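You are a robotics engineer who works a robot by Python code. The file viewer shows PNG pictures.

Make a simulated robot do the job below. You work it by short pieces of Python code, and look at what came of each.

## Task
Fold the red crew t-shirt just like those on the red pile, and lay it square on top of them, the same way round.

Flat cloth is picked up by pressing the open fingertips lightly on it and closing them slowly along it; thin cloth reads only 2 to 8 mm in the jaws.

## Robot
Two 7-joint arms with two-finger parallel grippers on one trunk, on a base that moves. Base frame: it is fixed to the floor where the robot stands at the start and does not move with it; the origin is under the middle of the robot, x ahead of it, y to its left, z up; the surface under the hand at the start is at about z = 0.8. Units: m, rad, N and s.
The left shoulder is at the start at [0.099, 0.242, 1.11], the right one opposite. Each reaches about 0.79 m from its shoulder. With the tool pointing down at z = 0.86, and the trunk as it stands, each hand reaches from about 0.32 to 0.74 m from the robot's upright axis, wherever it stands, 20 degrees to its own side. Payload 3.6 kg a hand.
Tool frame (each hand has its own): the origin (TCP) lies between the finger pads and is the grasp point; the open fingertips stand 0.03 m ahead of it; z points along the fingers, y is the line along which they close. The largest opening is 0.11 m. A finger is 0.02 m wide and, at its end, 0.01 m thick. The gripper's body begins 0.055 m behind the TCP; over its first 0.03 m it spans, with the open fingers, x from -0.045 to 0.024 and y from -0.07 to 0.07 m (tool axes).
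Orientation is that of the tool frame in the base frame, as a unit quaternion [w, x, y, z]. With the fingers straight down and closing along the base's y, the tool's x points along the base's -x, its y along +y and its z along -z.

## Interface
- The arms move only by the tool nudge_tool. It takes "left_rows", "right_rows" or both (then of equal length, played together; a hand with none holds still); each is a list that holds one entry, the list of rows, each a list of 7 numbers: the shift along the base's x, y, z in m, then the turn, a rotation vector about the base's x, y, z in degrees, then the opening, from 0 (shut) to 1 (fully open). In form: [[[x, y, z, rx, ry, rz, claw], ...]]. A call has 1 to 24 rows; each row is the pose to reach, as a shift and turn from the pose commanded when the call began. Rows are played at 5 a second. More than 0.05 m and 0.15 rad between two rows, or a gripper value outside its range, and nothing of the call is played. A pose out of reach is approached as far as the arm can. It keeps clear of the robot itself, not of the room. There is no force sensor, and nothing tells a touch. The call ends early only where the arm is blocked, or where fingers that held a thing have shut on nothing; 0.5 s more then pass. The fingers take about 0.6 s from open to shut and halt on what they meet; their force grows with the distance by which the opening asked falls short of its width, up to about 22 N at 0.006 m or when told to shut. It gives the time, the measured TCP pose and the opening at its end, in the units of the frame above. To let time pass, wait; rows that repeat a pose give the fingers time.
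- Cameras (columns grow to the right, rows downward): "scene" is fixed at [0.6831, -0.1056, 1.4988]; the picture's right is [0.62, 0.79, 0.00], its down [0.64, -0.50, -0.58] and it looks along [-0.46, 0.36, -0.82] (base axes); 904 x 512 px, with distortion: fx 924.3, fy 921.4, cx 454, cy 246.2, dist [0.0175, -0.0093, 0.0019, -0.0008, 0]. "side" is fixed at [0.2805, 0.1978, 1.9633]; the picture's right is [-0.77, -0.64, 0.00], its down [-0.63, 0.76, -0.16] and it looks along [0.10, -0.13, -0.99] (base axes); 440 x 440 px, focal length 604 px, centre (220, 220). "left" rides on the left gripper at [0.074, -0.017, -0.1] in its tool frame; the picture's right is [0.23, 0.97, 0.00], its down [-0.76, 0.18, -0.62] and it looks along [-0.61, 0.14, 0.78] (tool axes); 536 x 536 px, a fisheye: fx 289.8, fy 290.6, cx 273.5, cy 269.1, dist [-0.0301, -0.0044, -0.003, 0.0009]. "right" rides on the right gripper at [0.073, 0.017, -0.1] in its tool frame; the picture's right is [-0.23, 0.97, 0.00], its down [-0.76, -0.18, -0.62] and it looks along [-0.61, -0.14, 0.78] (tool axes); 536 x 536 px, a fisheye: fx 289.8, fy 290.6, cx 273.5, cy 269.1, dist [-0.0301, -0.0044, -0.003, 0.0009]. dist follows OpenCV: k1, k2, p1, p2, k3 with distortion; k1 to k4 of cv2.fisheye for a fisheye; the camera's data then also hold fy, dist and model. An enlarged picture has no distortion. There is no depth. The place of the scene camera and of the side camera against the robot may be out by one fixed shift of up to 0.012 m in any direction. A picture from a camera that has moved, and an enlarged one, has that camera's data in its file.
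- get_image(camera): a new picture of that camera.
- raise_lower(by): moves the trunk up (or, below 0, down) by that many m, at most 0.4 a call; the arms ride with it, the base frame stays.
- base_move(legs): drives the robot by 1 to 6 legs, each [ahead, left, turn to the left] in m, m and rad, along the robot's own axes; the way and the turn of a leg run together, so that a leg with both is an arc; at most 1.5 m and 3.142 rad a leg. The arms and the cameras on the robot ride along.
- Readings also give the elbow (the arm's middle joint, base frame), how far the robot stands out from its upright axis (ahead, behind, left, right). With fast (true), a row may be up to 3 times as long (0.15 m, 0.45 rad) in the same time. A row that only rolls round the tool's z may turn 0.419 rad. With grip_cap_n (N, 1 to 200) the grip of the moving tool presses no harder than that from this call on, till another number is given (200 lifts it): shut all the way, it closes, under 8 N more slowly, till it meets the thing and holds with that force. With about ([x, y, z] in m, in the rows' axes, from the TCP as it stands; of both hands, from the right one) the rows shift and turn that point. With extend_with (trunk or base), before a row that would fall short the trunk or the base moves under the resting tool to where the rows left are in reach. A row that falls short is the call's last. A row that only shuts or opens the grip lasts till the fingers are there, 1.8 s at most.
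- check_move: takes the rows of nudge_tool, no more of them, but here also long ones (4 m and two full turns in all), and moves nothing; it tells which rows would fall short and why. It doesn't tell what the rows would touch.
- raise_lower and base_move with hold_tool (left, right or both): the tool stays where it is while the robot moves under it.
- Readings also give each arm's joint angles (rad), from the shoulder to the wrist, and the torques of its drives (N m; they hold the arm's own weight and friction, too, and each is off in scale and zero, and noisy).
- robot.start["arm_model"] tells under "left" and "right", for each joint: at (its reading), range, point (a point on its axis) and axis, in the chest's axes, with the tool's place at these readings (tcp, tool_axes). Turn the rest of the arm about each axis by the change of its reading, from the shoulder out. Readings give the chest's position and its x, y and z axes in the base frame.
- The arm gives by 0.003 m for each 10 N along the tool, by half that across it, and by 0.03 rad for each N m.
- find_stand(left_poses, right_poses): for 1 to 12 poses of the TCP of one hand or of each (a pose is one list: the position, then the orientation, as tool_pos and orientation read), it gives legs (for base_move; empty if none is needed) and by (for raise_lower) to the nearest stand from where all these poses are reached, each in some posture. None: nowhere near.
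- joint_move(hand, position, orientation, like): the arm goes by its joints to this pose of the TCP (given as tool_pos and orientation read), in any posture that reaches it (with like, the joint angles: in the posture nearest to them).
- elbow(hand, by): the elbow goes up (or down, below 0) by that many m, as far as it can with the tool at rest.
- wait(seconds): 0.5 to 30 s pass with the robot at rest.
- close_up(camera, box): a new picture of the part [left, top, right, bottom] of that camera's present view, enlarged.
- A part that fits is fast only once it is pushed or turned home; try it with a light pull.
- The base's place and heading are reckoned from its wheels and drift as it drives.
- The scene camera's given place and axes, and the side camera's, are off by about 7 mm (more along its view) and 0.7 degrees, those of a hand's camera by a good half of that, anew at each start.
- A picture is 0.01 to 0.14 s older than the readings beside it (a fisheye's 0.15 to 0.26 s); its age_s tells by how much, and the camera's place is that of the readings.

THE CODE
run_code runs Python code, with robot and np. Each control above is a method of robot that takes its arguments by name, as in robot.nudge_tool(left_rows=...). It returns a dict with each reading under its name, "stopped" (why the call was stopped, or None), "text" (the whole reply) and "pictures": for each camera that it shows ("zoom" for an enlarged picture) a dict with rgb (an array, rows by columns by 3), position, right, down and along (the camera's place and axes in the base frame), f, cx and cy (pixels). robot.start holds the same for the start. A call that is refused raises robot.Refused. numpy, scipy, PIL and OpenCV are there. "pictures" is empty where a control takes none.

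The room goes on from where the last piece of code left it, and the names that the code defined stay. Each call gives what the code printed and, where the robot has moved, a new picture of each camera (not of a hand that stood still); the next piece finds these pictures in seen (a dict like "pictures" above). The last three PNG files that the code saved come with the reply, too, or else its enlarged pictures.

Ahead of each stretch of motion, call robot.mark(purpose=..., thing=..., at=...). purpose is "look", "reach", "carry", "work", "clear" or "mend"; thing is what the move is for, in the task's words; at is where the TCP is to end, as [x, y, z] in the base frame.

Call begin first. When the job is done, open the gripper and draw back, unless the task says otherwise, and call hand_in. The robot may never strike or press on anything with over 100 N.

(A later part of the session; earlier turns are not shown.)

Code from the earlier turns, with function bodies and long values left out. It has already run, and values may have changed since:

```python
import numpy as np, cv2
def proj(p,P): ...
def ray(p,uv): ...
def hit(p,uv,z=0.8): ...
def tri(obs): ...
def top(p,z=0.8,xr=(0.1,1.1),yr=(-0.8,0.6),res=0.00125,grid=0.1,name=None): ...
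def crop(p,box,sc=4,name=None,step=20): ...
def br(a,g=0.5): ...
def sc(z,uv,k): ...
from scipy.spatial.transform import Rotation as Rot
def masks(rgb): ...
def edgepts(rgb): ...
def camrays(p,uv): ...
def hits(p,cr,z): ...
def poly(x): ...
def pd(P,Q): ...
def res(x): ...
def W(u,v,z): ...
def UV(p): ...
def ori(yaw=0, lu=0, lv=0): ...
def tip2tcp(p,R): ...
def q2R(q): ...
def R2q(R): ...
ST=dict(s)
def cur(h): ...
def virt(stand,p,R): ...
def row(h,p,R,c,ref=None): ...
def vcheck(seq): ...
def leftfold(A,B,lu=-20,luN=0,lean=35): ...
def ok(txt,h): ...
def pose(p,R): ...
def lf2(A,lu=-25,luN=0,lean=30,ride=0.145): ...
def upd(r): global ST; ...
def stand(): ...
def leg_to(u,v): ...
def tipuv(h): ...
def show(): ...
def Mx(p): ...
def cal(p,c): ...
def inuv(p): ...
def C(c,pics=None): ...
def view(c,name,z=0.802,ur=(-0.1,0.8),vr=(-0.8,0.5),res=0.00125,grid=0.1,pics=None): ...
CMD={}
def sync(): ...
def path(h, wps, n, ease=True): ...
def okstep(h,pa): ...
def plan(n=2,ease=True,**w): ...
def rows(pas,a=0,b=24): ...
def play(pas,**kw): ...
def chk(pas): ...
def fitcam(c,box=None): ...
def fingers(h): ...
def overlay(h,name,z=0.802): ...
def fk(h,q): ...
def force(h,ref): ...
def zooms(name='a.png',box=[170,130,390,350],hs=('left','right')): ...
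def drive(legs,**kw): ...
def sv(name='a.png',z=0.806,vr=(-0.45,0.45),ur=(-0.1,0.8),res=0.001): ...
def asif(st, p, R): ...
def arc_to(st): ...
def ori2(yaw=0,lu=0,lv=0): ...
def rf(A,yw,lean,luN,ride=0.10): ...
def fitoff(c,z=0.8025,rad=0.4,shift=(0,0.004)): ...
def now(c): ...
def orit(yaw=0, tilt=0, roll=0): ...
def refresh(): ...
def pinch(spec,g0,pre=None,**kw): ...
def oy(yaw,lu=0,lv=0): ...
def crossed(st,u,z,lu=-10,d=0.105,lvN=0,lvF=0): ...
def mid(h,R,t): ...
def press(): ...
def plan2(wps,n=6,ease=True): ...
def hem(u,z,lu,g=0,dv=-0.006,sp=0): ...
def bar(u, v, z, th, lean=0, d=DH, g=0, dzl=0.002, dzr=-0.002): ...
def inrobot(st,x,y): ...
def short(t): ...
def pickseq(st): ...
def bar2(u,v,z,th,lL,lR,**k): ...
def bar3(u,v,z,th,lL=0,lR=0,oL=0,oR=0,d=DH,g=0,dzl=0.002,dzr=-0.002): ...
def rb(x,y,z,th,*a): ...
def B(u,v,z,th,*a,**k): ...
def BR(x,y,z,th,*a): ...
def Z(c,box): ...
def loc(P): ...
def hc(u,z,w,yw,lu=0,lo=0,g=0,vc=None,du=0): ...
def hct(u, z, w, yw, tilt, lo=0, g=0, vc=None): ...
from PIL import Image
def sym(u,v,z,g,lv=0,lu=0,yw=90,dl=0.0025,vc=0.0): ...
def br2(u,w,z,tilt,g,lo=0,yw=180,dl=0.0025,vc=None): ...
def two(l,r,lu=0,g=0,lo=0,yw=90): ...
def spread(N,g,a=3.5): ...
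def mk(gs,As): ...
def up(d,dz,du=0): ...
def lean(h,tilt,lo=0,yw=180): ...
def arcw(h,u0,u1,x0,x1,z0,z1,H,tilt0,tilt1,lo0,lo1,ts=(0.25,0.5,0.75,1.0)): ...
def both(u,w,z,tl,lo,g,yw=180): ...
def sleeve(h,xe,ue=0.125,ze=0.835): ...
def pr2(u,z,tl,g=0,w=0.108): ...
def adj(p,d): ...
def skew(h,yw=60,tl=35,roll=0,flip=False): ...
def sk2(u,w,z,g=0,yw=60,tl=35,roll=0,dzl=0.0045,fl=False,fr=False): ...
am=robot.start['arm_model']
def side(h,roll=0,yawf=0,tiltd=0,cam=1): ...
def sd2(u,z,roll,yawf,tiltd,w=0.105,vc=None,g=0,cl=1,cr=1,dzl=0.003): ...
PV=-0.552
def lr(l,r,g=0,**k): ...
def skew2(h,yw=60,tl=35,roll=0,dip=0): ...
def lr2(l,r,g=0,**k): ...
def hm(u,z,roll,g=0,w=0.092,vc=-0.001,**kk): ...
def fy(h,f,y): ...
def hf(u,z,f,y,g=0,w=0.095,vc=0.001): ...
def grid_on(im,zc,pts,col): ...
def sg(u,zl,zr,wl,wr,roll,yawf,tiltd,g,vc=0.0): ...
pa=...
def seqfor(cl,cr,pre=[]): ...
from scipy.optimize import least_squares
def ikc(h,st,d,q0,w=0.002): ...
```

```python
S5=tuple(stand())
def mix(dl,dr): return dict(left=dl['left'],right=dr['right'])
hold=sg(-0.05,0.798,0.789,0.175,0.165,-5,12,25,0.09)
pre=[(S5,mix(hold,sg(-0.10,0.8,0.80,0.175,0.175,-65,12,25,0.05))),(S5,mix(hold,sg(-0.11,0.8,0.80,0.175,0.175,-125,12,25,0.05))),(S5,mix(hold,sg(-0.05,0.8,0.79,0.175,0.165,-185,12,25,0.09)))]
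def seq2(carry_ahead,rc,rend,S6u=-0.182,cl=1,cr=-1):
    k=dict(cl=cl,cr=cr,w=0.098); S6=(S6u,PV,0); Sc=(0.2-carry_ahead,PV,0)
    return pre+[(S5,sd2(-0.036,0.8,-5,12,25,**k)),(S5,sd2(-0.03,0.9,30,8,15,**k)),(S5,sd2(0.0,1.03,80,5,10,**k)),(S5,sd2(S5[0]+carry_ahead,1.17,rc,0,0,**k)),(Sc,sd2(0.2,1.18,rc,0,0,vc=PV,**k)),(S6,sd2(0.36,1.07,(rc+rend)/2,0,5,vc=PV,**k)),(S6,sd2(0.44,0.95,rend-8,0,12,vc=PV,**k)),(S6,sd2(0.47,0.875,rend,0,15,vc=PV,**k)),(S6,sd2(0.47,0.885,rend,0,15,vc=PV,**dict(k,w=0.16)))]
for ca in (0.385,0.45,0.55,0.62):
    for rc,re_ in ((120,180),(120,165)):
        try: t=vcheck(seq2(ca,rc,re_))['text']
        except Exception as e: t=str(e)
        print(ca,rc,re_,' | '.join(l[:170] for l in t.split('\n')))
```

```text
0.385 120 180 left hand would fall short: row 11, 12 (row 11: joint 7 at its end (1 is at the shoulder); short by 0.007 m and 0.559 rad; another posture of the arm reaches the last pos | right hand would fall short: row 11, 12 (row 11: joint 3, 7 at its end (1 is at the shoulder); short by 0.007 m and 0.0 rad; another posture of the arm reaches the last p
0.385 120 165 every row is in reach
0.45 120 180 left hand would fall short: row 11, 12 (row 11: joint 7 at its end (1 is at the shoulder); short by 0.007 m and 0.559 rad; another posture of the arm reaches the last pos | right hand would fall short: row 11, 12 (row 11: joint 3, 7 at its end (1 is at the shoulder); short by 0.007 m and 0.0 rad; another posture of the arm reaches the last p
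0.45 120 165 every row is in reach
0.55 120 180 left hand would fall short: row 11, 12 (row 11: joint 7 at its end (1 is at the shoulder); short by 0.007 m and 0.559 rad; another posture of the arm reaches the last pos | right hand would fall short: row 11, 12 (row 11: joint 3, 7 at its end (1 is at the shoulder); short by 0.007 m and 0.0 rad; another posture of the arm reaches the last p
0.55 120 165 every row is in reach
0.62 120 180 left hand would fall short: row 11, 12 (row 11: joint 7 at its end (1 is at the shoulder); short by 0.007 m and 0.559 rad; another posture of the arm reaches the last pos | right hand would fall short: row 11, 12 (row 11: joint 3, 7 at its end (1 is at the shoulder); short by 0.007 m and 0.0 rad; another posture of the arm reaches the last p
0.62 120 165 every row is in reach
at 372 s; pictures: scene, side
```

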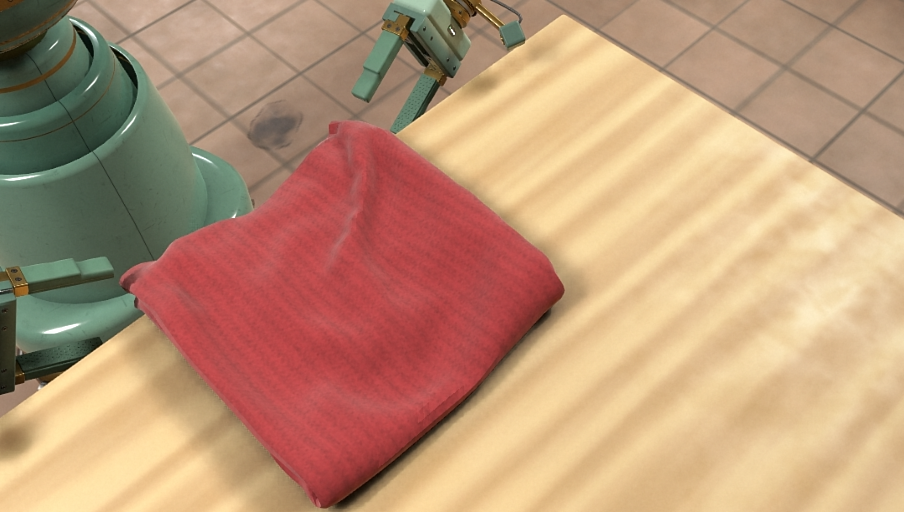

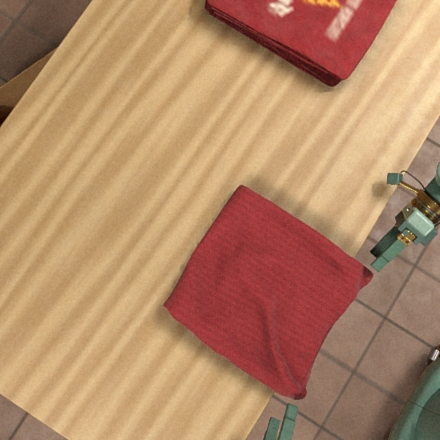

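```python
def hitv(c,px,v):
    d=ray(c,px); return c['position']+d*(v-c['position'][1])/d[1]
L=now('left'); Rr=now('right')
for nm,p,v in (('sh',(268,185),0.135),('hem',(270,212),0.135),('hem top',(318,239),0.125),('edge',(329,163),0.137)): print('L',nm,hitv(L,p,v).round(3))
for nm,p,v in (('sh',(276,203),-0.133),('collar',(292,181),-0.075),('hem',(256,236),-0.133),('hem top',(215,213),-0.13),('edge',(226,163),-0.135)): print('R',nm,hitv(Rr,p,v).round(3))
def rs(u,z,w,roll,yawf,tiltd,g): return ((u,-w,z),side('right',roll,yawf,tiltd,1),g)
pa=plan(n=14,right=[(0.2,)+rs(-0.10,0.805,0.178,-25,14,25,0.06),(0.5,)+rs(-0.112,0.81,0.18,-95,15,26,0.06),(0.8,)+rs(-0.10,0.805,0.178,-165,16,27,0.065),(1,)+rs(-0.056,0.795,0.168,-185,17,27,0.09)])
if chk(pa):
    play(pa); show()
    sv('b.png',z=0.81,vr=(-0.35,0.35),ur=(-0.2,0.3),res=0.0007)
```

```text
L sh [-0.043  0.135  0.777]
L hem [-0.06   0.135  0.783]
L hem top [-0.07   0.125  0.817]
L edge [-0.018  0.137  0.812]
R sh [-0.048 -0.133  0.772]
R collar [-0.049 -0.075  0.732]
R hem [-0.065 -0.133  0.79 ]
R hem top [-0.042 -0.13   0.81 ]
R edge [-0.015 -0.135  0.796]
37 rows: every row is in reach
stand [-0.64  -0.005  0.483] t 380.3 chest [-0.4094, 0.0027, 1.1155]
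left tip [-0.0516  0.1751  0.7988] open 0.0898 q [1.635, 0.805, -2.086, 1.272, -0.175, 0.918, -0.799] tau [14.69, 2.03, 6.2, -1.29, 0.57, 0.56, -0.12]
right tip [-0.0566 -0.1677  0.796 ] open 0.0883 q [1.726, 0.838, -2.215, 1.445, -2.745, -0.679, -0.459] tau [13.11, 0.52, 4.91, -0.67, 0.22, -0.19, 0.04]
at 380 s; pictures: scene, right, side, b.png
```

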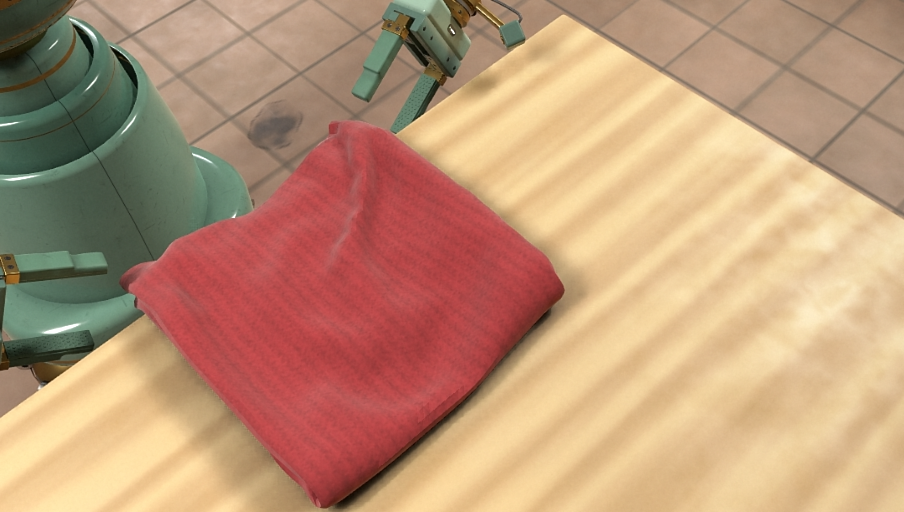

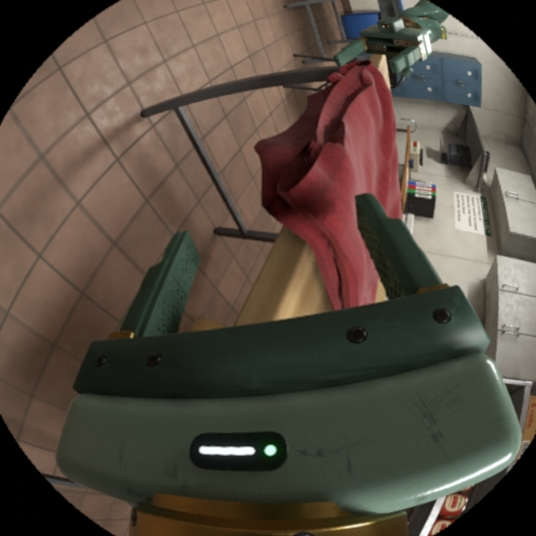

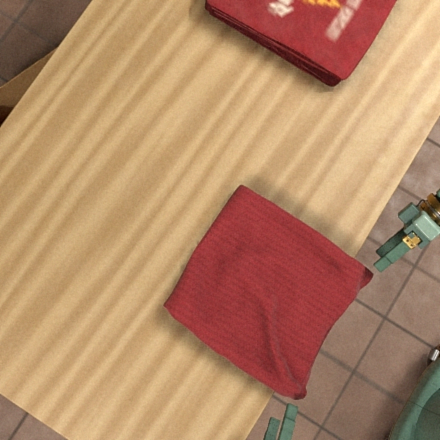

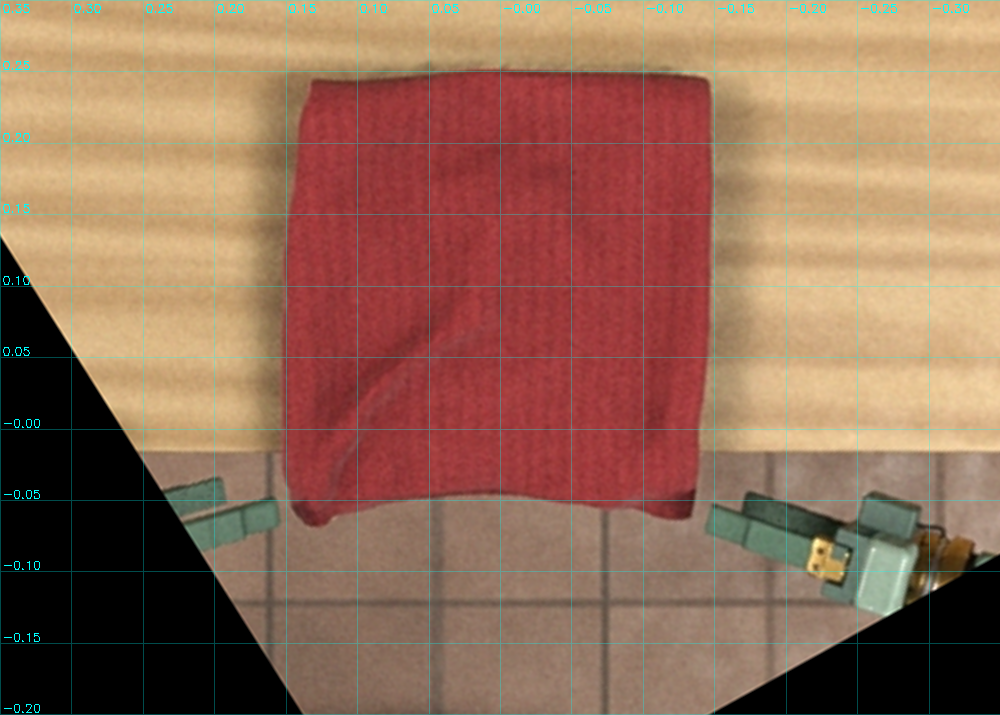

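```python
def sg2(u,zl,zr,wl,wr,roll,yawf,tiltd,g,vc=0.0,dul=0): return dict(left=((u+dul,vc+wl,zl),side('left',roll,yawf,tiltd,1),g),right=((u,vc-wr,zr),side('right',roll,yawf,tiltd,-1),g))
robot.mark(purpose='reach',thing='shoulder corners of the folded red t-shirt',at=list(W(-0.045,0.125,0.803)))
pa=plan2([(0.35,sg2(-0.046,0.793,0.787,0.168,0.16,-12,16,26,0.105)),(1,sg2(-0.039,0.791,0.785,0.098,0.096,-12,16,26,0.105))],n=7)
if chk(pa):
    play(pa); show(); print(press())
    refresh(); zooms('c.png',[110,70,430,370])
    sv('b.png',z=0.81,vr=(-0.35,0.35),ur=(-0.2,0.3),res=0.0007)
```

```text
7 rows: every row is in reach
stand [-0.64  -0.005  0.483] t 382.3 chest [-0.4088, 0.0028, 1.1152]
left tip [-0.0402  0.0983  0.7917] open 0.1048 q [1.611, 0.693, -2.039, 1.363, -0.073, 0.607, -0.773] tau [14.83, 1.19, 6.69, -0.77, 0.38, 0.54, -0.1]
right tip [-0.0394 -0.0959  0.7855] open 0.1055 q [1.676, 0.656, -2.182, 1.37, -2.646, -0.6, -0.665] tau [13.93, 0.1, 5.35, -0.68, 0.35, -0.46, 0.03]
{'left': 0.0007, 'right': 0.0005}
at 382 s; pictures: scene, right, left, side, c.png, b.png
```

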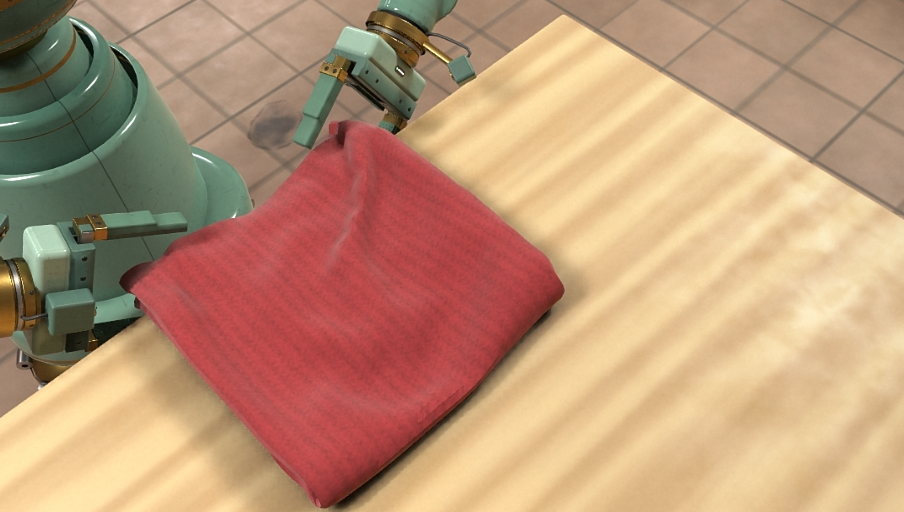

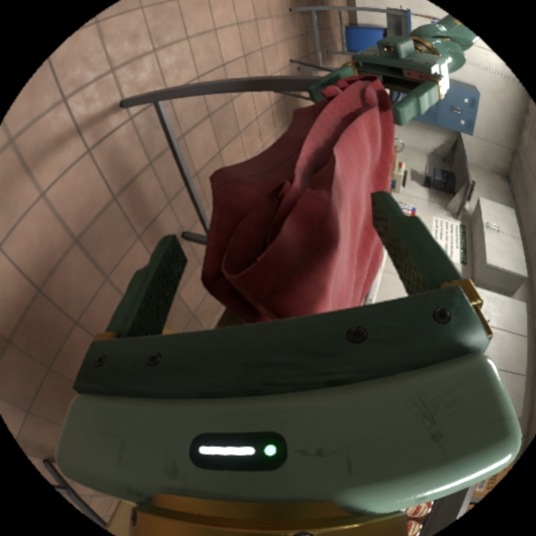

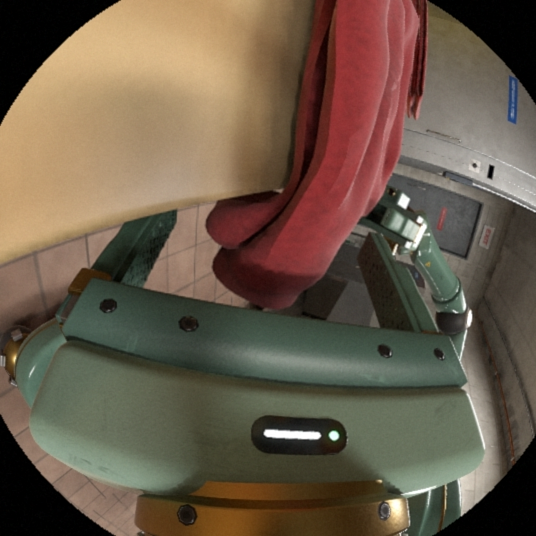

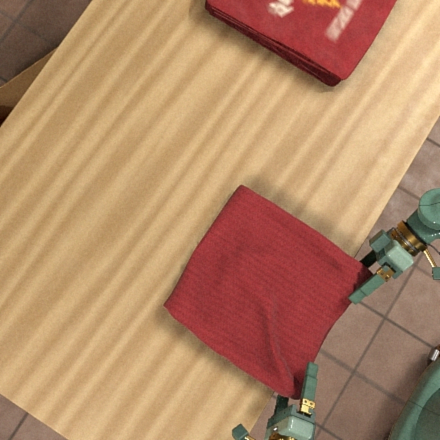

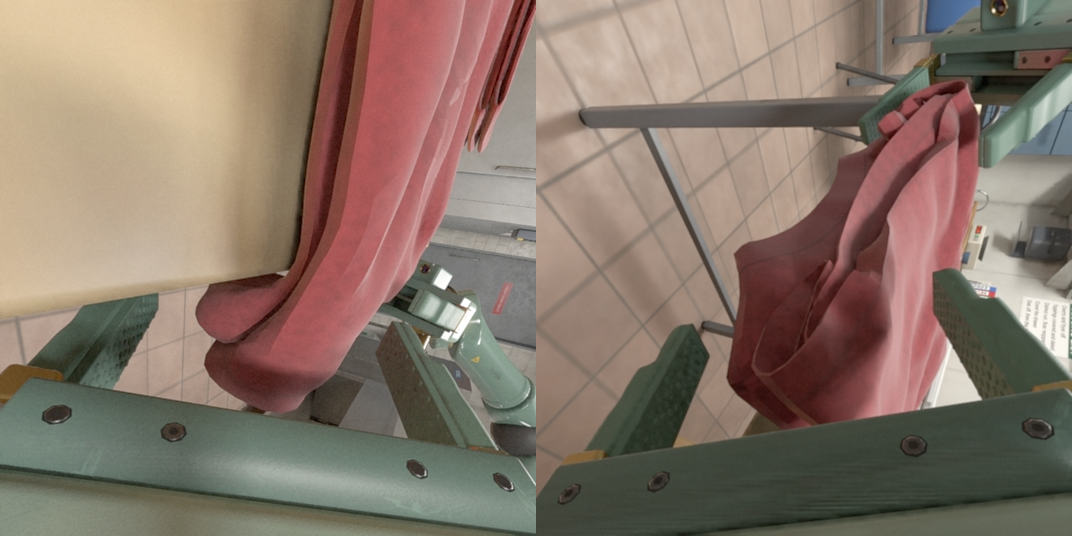

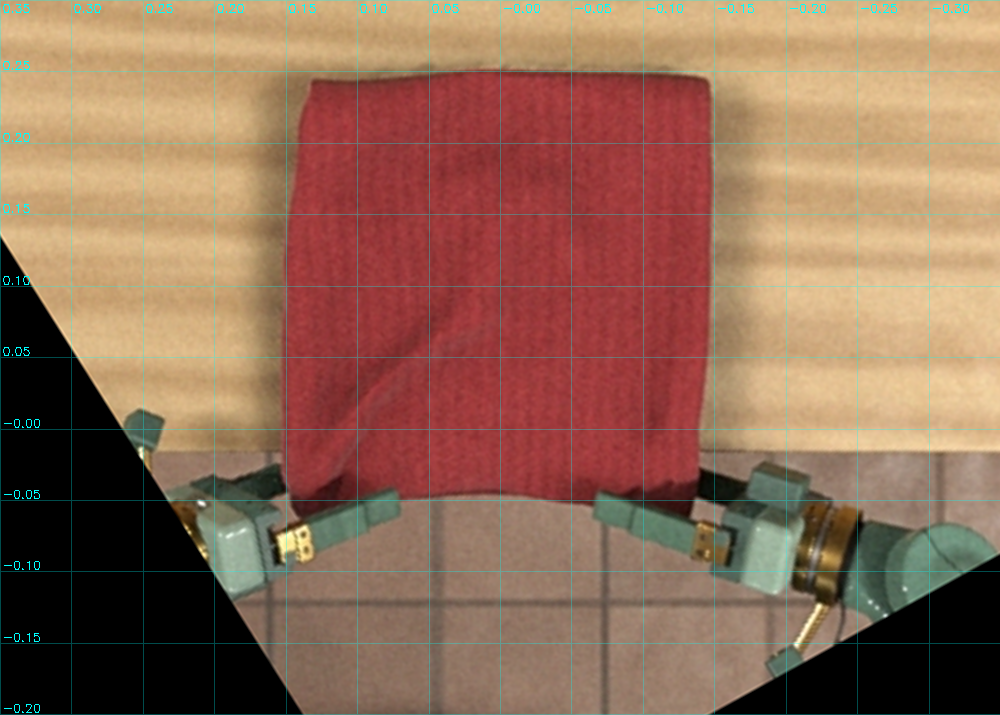

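```python
pa=plan2([(0.45,sg2(-0.037,0.808,0.802,0.098,0.096,-9,13,22,0.05)),(0.8,sg2(-0.034,0.813,0.806,0.1,0.098,-2,11,20,0.018)),(1,sg2(-0.034,0.813,0.806,0.1,0.098,0,11,20,0.0))],n=12,ease=False)
if chk(pa):
    play(pa); show(); print(press())
    refresh(); zooms('c.png',[110,70,430,370])
    sv('b.png',z=0.81,vr=(-0.35,0.35),ur=(-0.2,0.3),res=0.0007)
```

```text
12 rows: every row is in reach
stand [-0.64  -0.005  0.483] t 385.2 chest [-0.4095, 0.0026, 1.1155]
left tip [-0.035   0.0998  0.8137] open 0.0085 q [1.593, 0.661, -2.019, 1.232, -0.068, 0.864, -0.724] tau [14.83, 2.2, 5.65, -1.55, 0.35, 0.25, -0.08]
right tip [-0.0351 -0.0982  0.8066] open 0.0087 q [1.663, 0.632, -2.178, 1.248, -2.546, -0.852, -0.421] tau [14.87, 1.03, 4.35, -1.2, 0.37, -0.35, 0.18]
{'left': 0.0007, 'right': 0.0006}
at 385 s; pictures: scene, right, left, side, c.png, b.png
```

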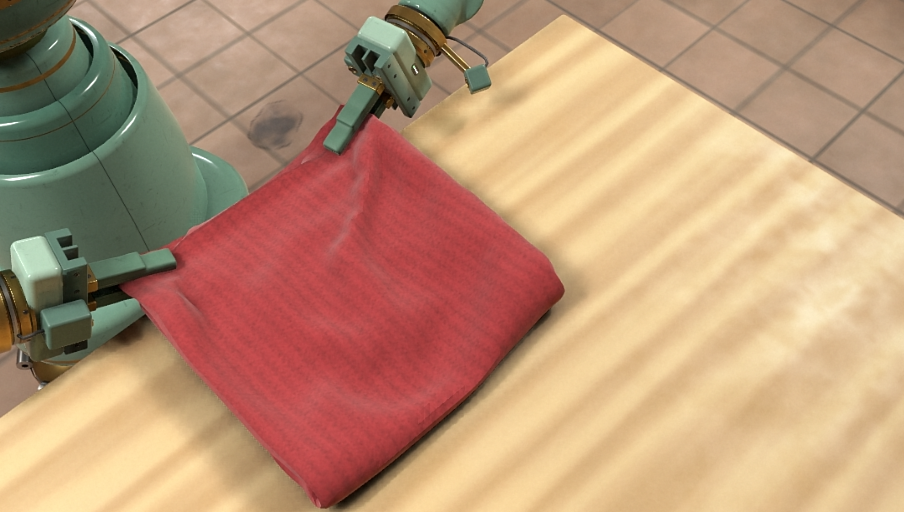

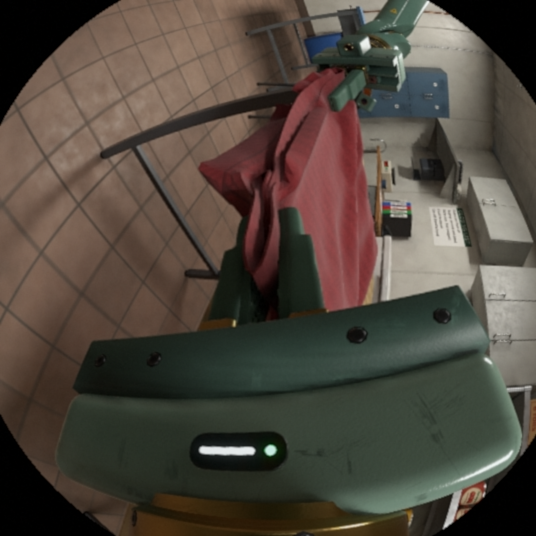

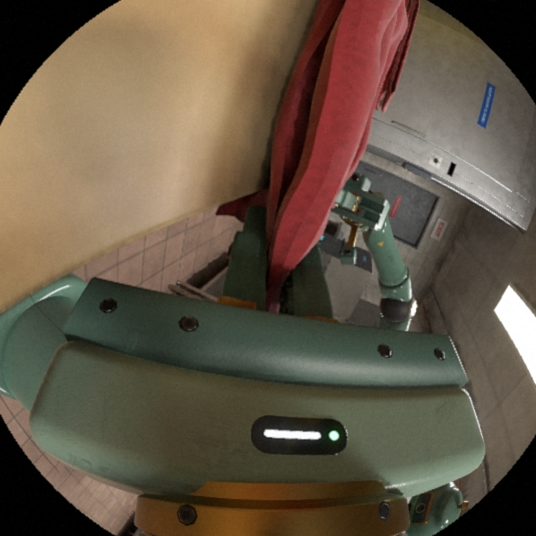

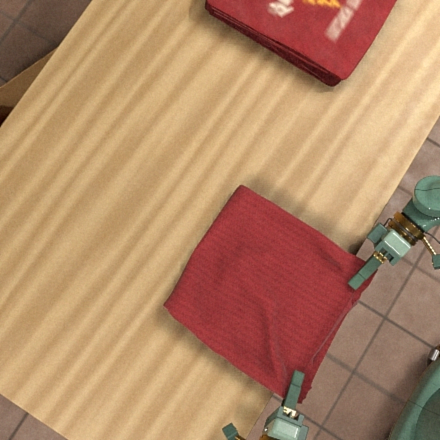

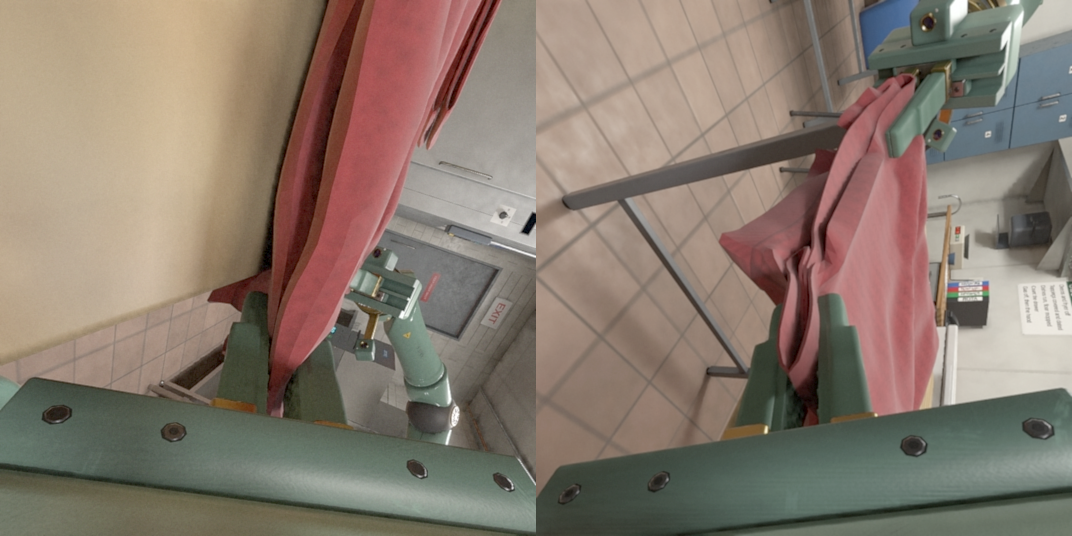

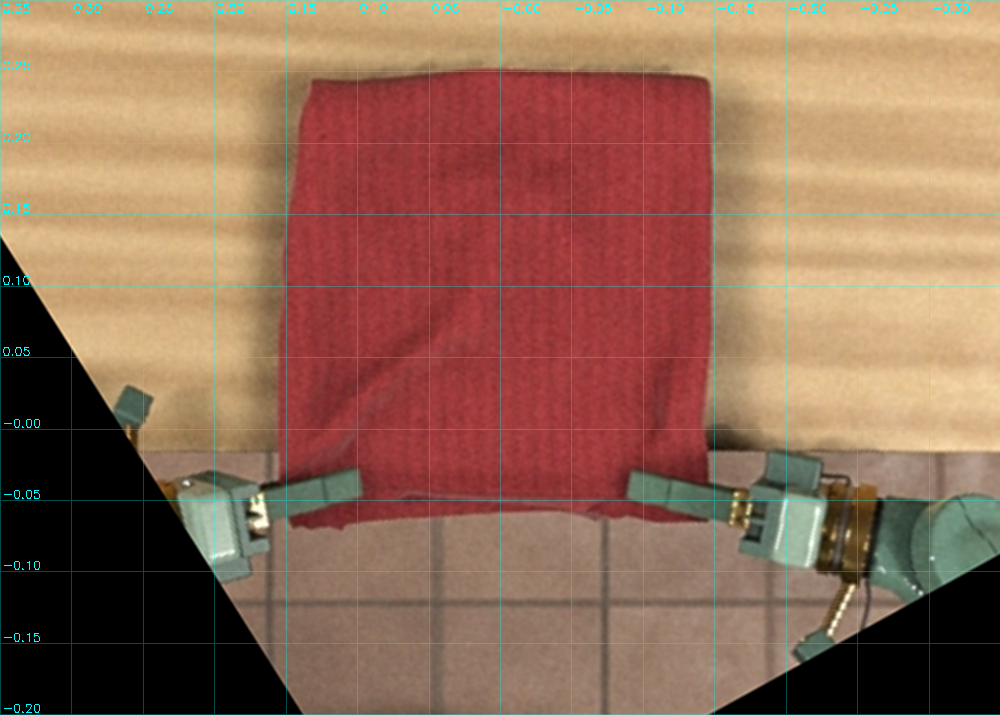

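```python
robot.mark(purpose='carry',thing='folded red t-shirt',at=list(W(0.47,PV,0.88)))
def cg(u,z,roll,yawf,tiltd,vc=0.001,w=0.1,g=0.0,dzl=0.006,dul=0.0): return dict(left=((u+dul,vc+w,z+dzl),side('left',roll,yawf,tiltd,1),g),right=((u,vc-w,z),side('right',roll,yawf,tiltd,-1),g))
pa=plan2([(0.25,cg(-0.022,0.89,30,8,14)),(0.6,cg(0.008,1.02,78,3,9)),(1,cg(0.015,1.175,118,0,6))],n=18)
if chk(pa):
    play(pa); show()
    refresh(); zooms('c.png',[60,30,480,400])
```

```text
22 rows: every row is in reach
stand [-0.64  -0.005  0.483] t 390.8 chest [-0.4084, 0.0031, 1.1141]
left tip [0.0141 0.1008 1.1812] open 0.0076 q [2.189, 0.482, -2.166, 0.85, -0.042, 1.585, 1.559] tau [17.97, -0.28, 5.47, -4.16, 1.1, 0.54, -0.01]
right tip [ 0.0145 -0.0995  1.1752] open 0.0083 q [2.201, 0.496, -2.194, 0.892, -2.239, -1.55, 2.459] tau [16.73, -1.42, 4.4, -3.93, 0.89, 0.42, 0.12]
at 391 s; pictures: scene, right, left, side, c.png
```

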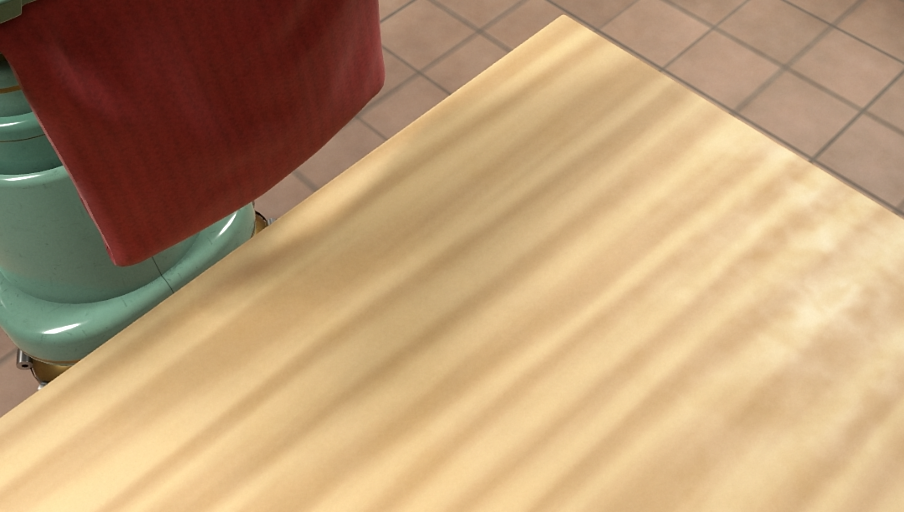

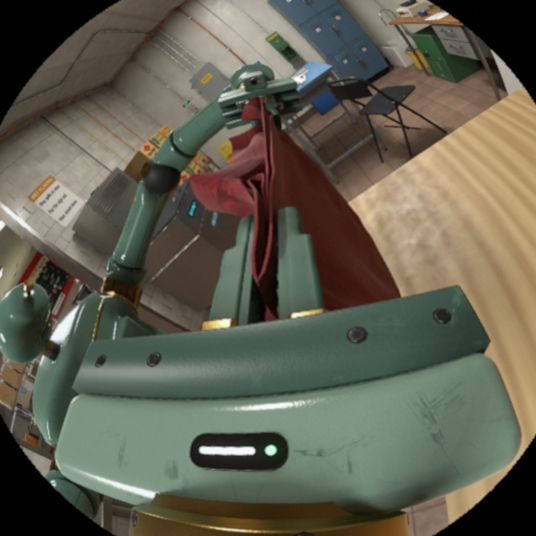

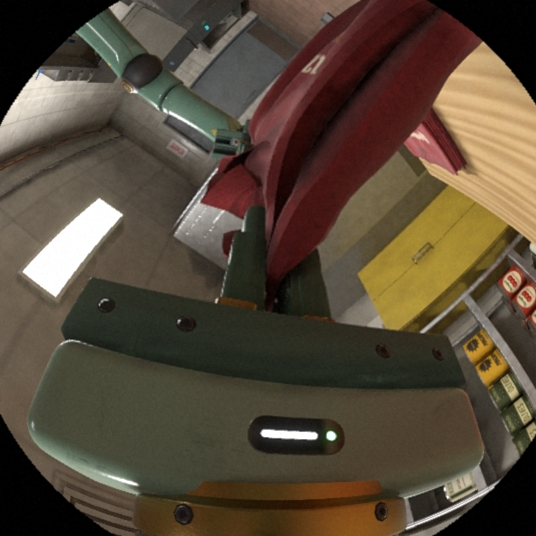

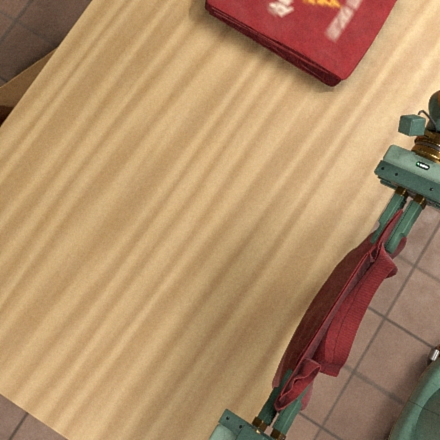

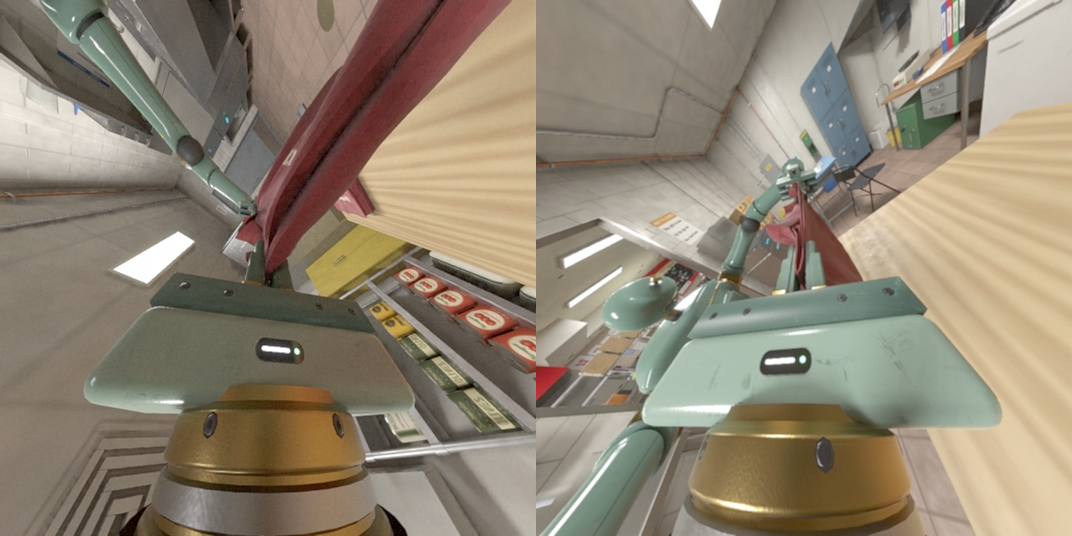

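```python
Image.fromarray(cv2.resize(br(robot.close_up(camera='side',box=[220,190,440,440])['pictures']['zoom']['rgb'],0.6),None,fx=2,fy=2,interpolation=cv2.INTER_CUBIC)).save('a.png')
Sc=now('scene'); L=now('left')
def hitu(c,px,u):
    d=ray(c,px); return c['position']+d*(u-c['position'][0])/d[0]
for p in ((122,266),(384,85),(270,190)):
    print(p,[hitu(Sc,p,u).round(3) for u in (0.0,0.015,0.03)])
S5=tuple(stand()); S6=(-0.182,PV,0)
for rend in (165,172,178):
    seq=[(S5,cg(S5[0]+0.39,1.18,120,0,4)),(S6,cg(0.21,1.17,120,0,4,vc=PV)),(S6,cg(0.28,1.11,132,0,6,vc=PV)),(S6,cg(0.38,1.03,150,0,9,vc=PV)),(S6,cg(0.44,0.95,rend-5,0,12,vc=PV)),(S6,cg(0.47,0.875,rend,0,15,vc=PV)),(S6,cg(0.47,0.89,rend,0,15,vc=PV,w=0.17))]
    print(rend,' | '.join(l[:170] for l in vcheck(seq)['text'].split('\n')))
```

```text
(122, 266) [array([-0.   , -0.138,  0.89 ]), array([ 0.015, -0.141,  0.909]), array([ 0.03 , -0.145,  0.927])]
(384, 85) [array([0.   , 0.149, 0.891]), array([0.015, 0.138, 0.91 ]), array([0.03 , 0.126, 0.928])]
(270, 190) [array([0.   , 0.007, 0.86 ]), array([ 0.015, -0.001,  0.88 ]), array([ 0.03 , -0.008,  0.899])]
165 every row is in reach
172 right hand would fall short: row 7 (row 7: joint 3, 7 at its end (1 is at the shoulder); short by 0.007 m and 0.0 rad; another posture of the arm reaches the last pose; w
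178 right hand would fall short: row 7 (row 7: joint 3, 7 at its end (1 is at the shoulder); short by 0.059 m and 0.0 rad; another posture of the arm reaches the last pose; w
at 391 s; pictures: scene, side, a.png
```

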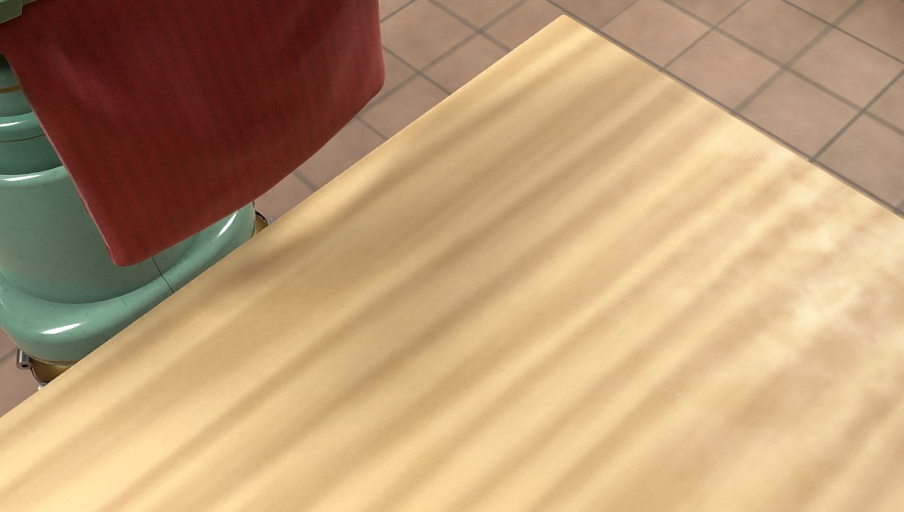

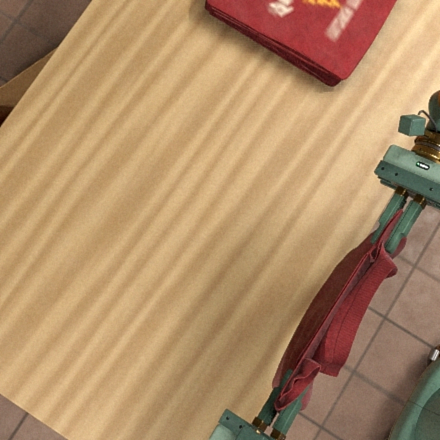

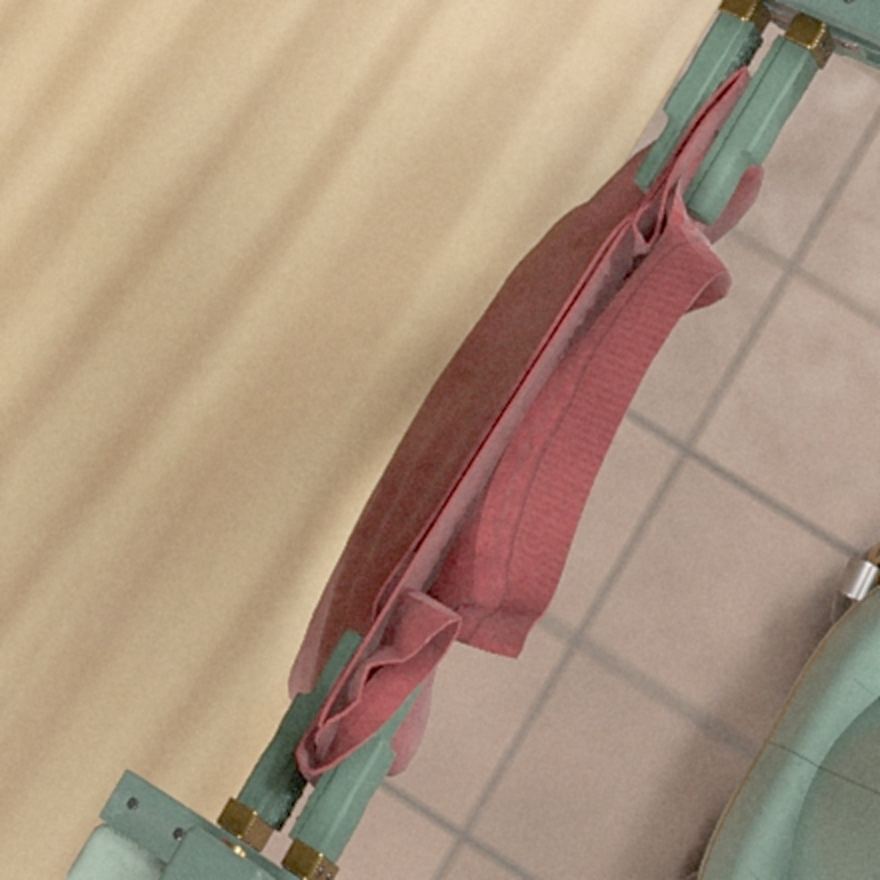

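```python
L=now('left')
top(L,z=0.0,xr=(-1.2,1.2),yr=(-2.2,0.2),res=0.003,grid=0.2,name='a.png')
Sd=now('side'); top(Sd,z=0.855,xr=(0.1,0.6),yr=(-0.8,-0.3),res=0.0006,grid=0.05,name='b.png');
print(ST['stands out'])
```

```text
[0.73, 0.31, 0.44, 0.44]
at 391 s; pictures: a.png, b.png
```

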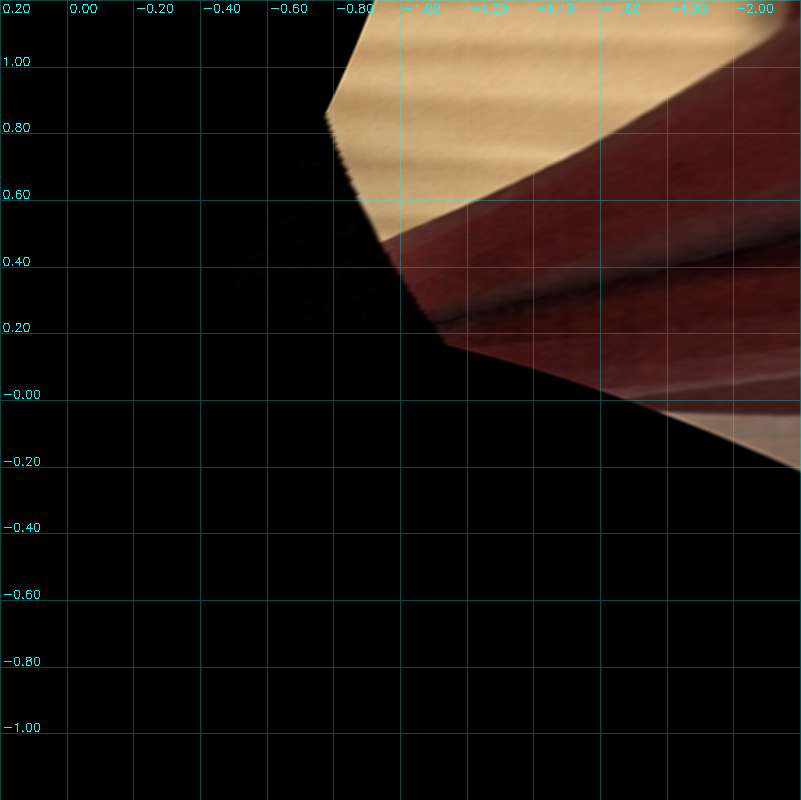

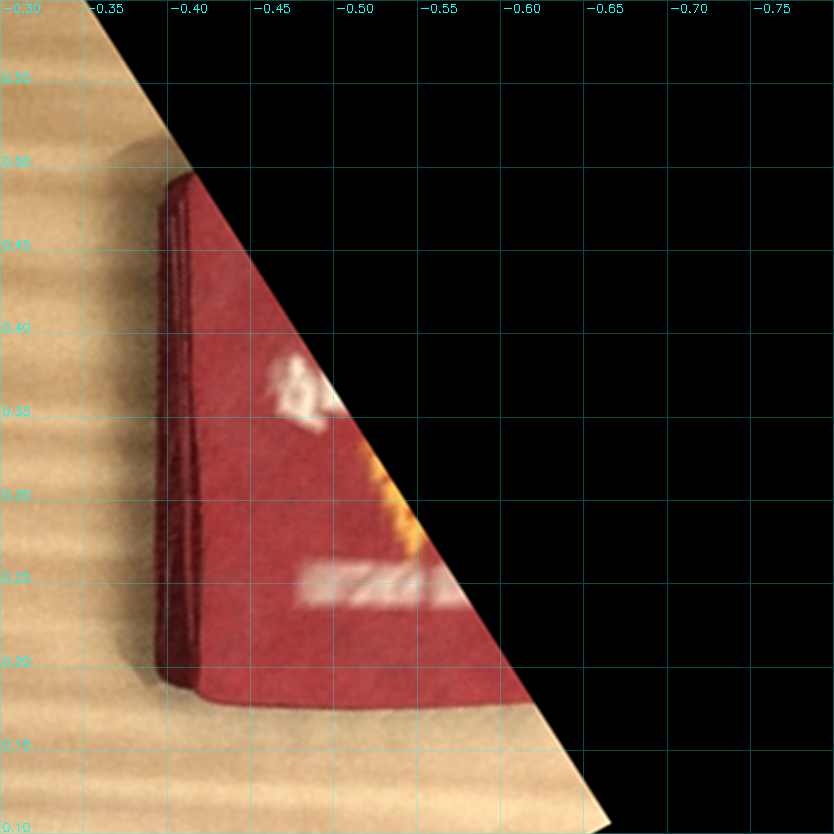

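```python
robot.mark(purpose='carry',thing='folded red t-shirt, to the red pile',at=list(W(0.47,PV,0.88)))
s=stand(); 
pa=plan2([(1,cg(s[0]+0.39,1.185,122,0,4,vc=s[1]+0.004))],n=10)
if chk(pa):
    play(pa)
    r=drive([arc_to((-0.19,PV,0))]); print(r['stopped']); show()
    refresh()
    Sd=now('side'); top(Sd,z=0.855,xr=(-0.1,0.6),yr=(-0.8,-0.1),res=0.0008,grid=0.05,name='b.png')
```

```text
10 rows: every row is in reach
None
stand [-0.183 -0.552  0.253] t 400.1 chest [0.1087, -0.4922, 1.1152]
left tip [ 0.2052 -0.4549  1.1916] open 0.0076 q [2.599, 1.253, -2.122, 2.229, -0.047, 0.785, 2.077] tau [8.28, -4.69, 6.69, -3.19, 0.82, 0.23, -0.03]
right tip [ 0.2043 -0.6561  1.1859] open 0.0083 q [2.71, 1.244, -2.265, 2.251, -2.719, -0.766, 2.395] tau [6.82, -5.6, 5.22, -2.75, 0.66, 0.18, 0.13]
at 401 s; pictures: scene, right, left, side, b.png
```

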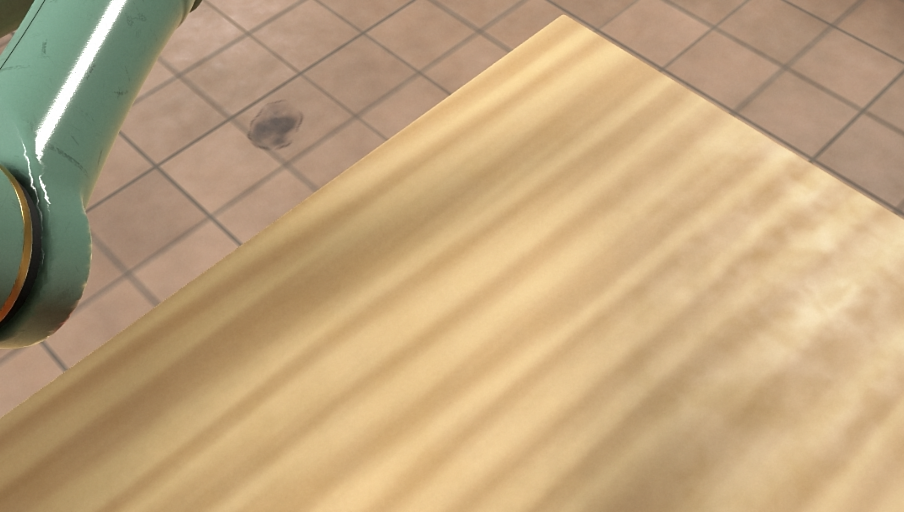

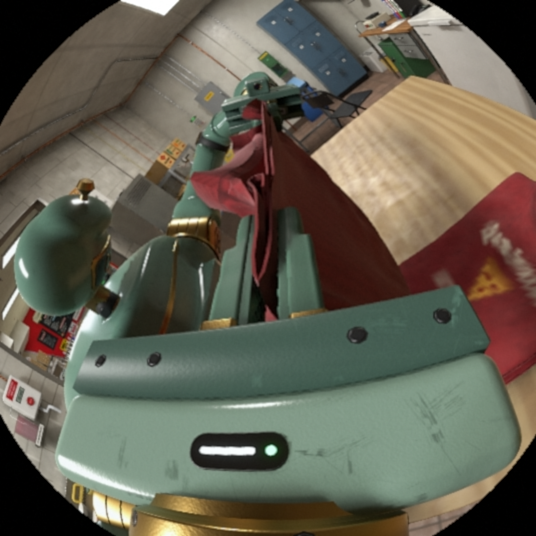

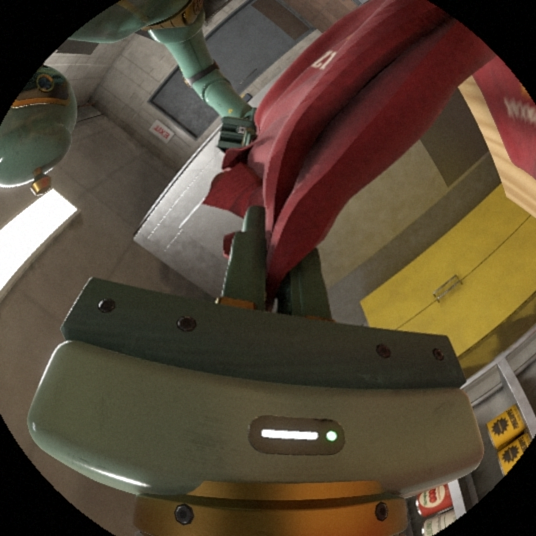

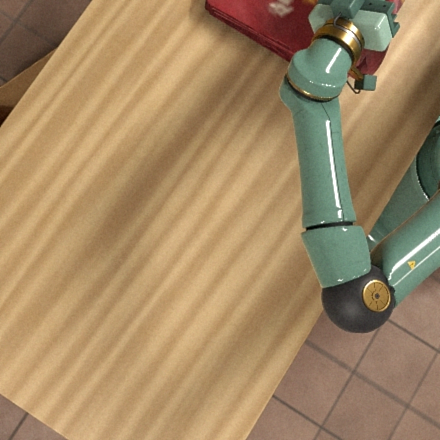

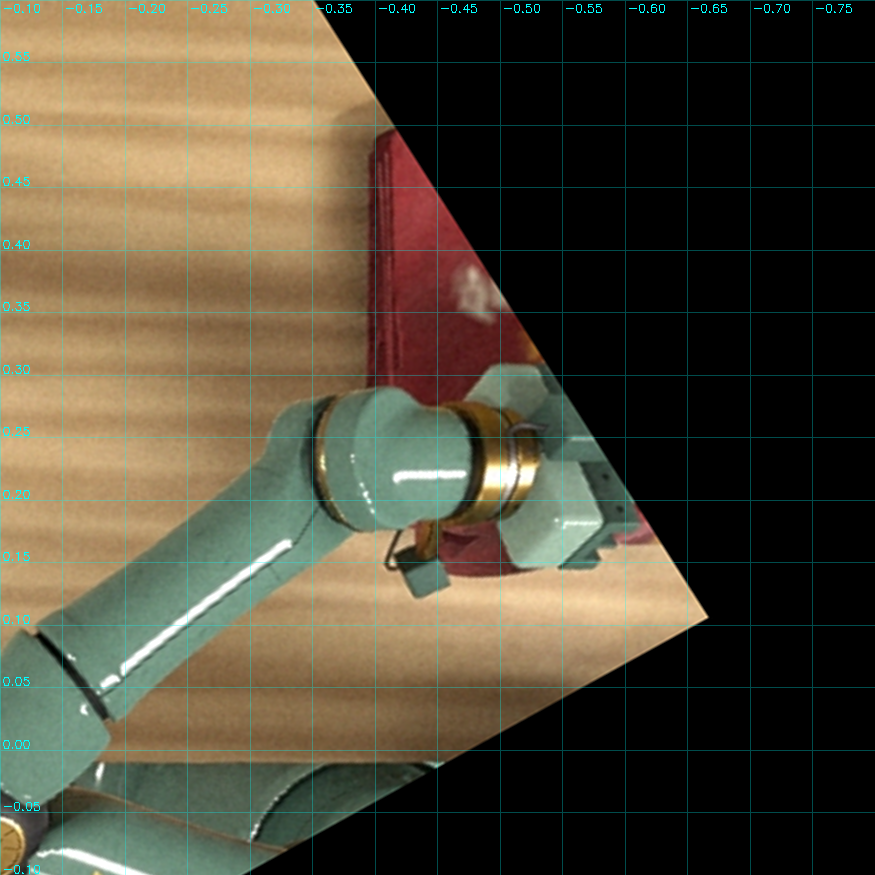

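```python
def outline(z=0.855): 
    c=[(0.177,-0.417),(0.503,-0.415),(0.537,-0.477),(0.52,-0.552),(0.537,-0.627),(0.503,-0.69),(0.177,-0.688),(0.177,-0.417)]
    return np.array([np.r_[np.array(a)+(np.array(b)-a)*t,z] for a,b in zip(c[:-1],c[1:]) for t in np.linspace(0,1,12)])
def ovl(h,k=2):
    c=now(h); im=cv2.resize(br(c['rgb'],0.7),None,fx=k,fy=k,interpolation=cv2.INTER_CUBIC); q=proj(c,outline())
    for p in q:
        if p[0]>-1e3: cv2.circle(im,tuple(int(x) for x in (p*k+.5*(k-1)).round()),1,(0,255,255),-1)
    return im,c
a,_=ovl('left'); b,_=ovl('right'); Image.fromarray(np.hstack([a[:700,500:],b[200:900,500:]])).save('a.png')
Z0=robot.close_up(camera='side',box=[260,0,420,130])['pictures']['zoom']; zc=C('side',{'side':Z0}); im=np.ascontiguousarray(br(Z0['rgb'],0.7))
p,R=cur('left')
for q in ([0.074,-0.017,-0.1],[0,0,-0.1],[0,0,-0.055],[-0.024,0.07,-0.055],[-0.024,-0.07,-0.055]):
    x=proj(zc,np.array(UV(p+R.apply(q)))); cv2.circle(im,tuple(int(t) for t in x.round()),2,(255,255,0),-1)
Image.fromarray(cv2.resize(im,None,fx=2,fy=2,interpolation=cv2.INTER_CUBIC)).save('b.png')
```

```text
at 401 s; pictures: a.png, b.png
```

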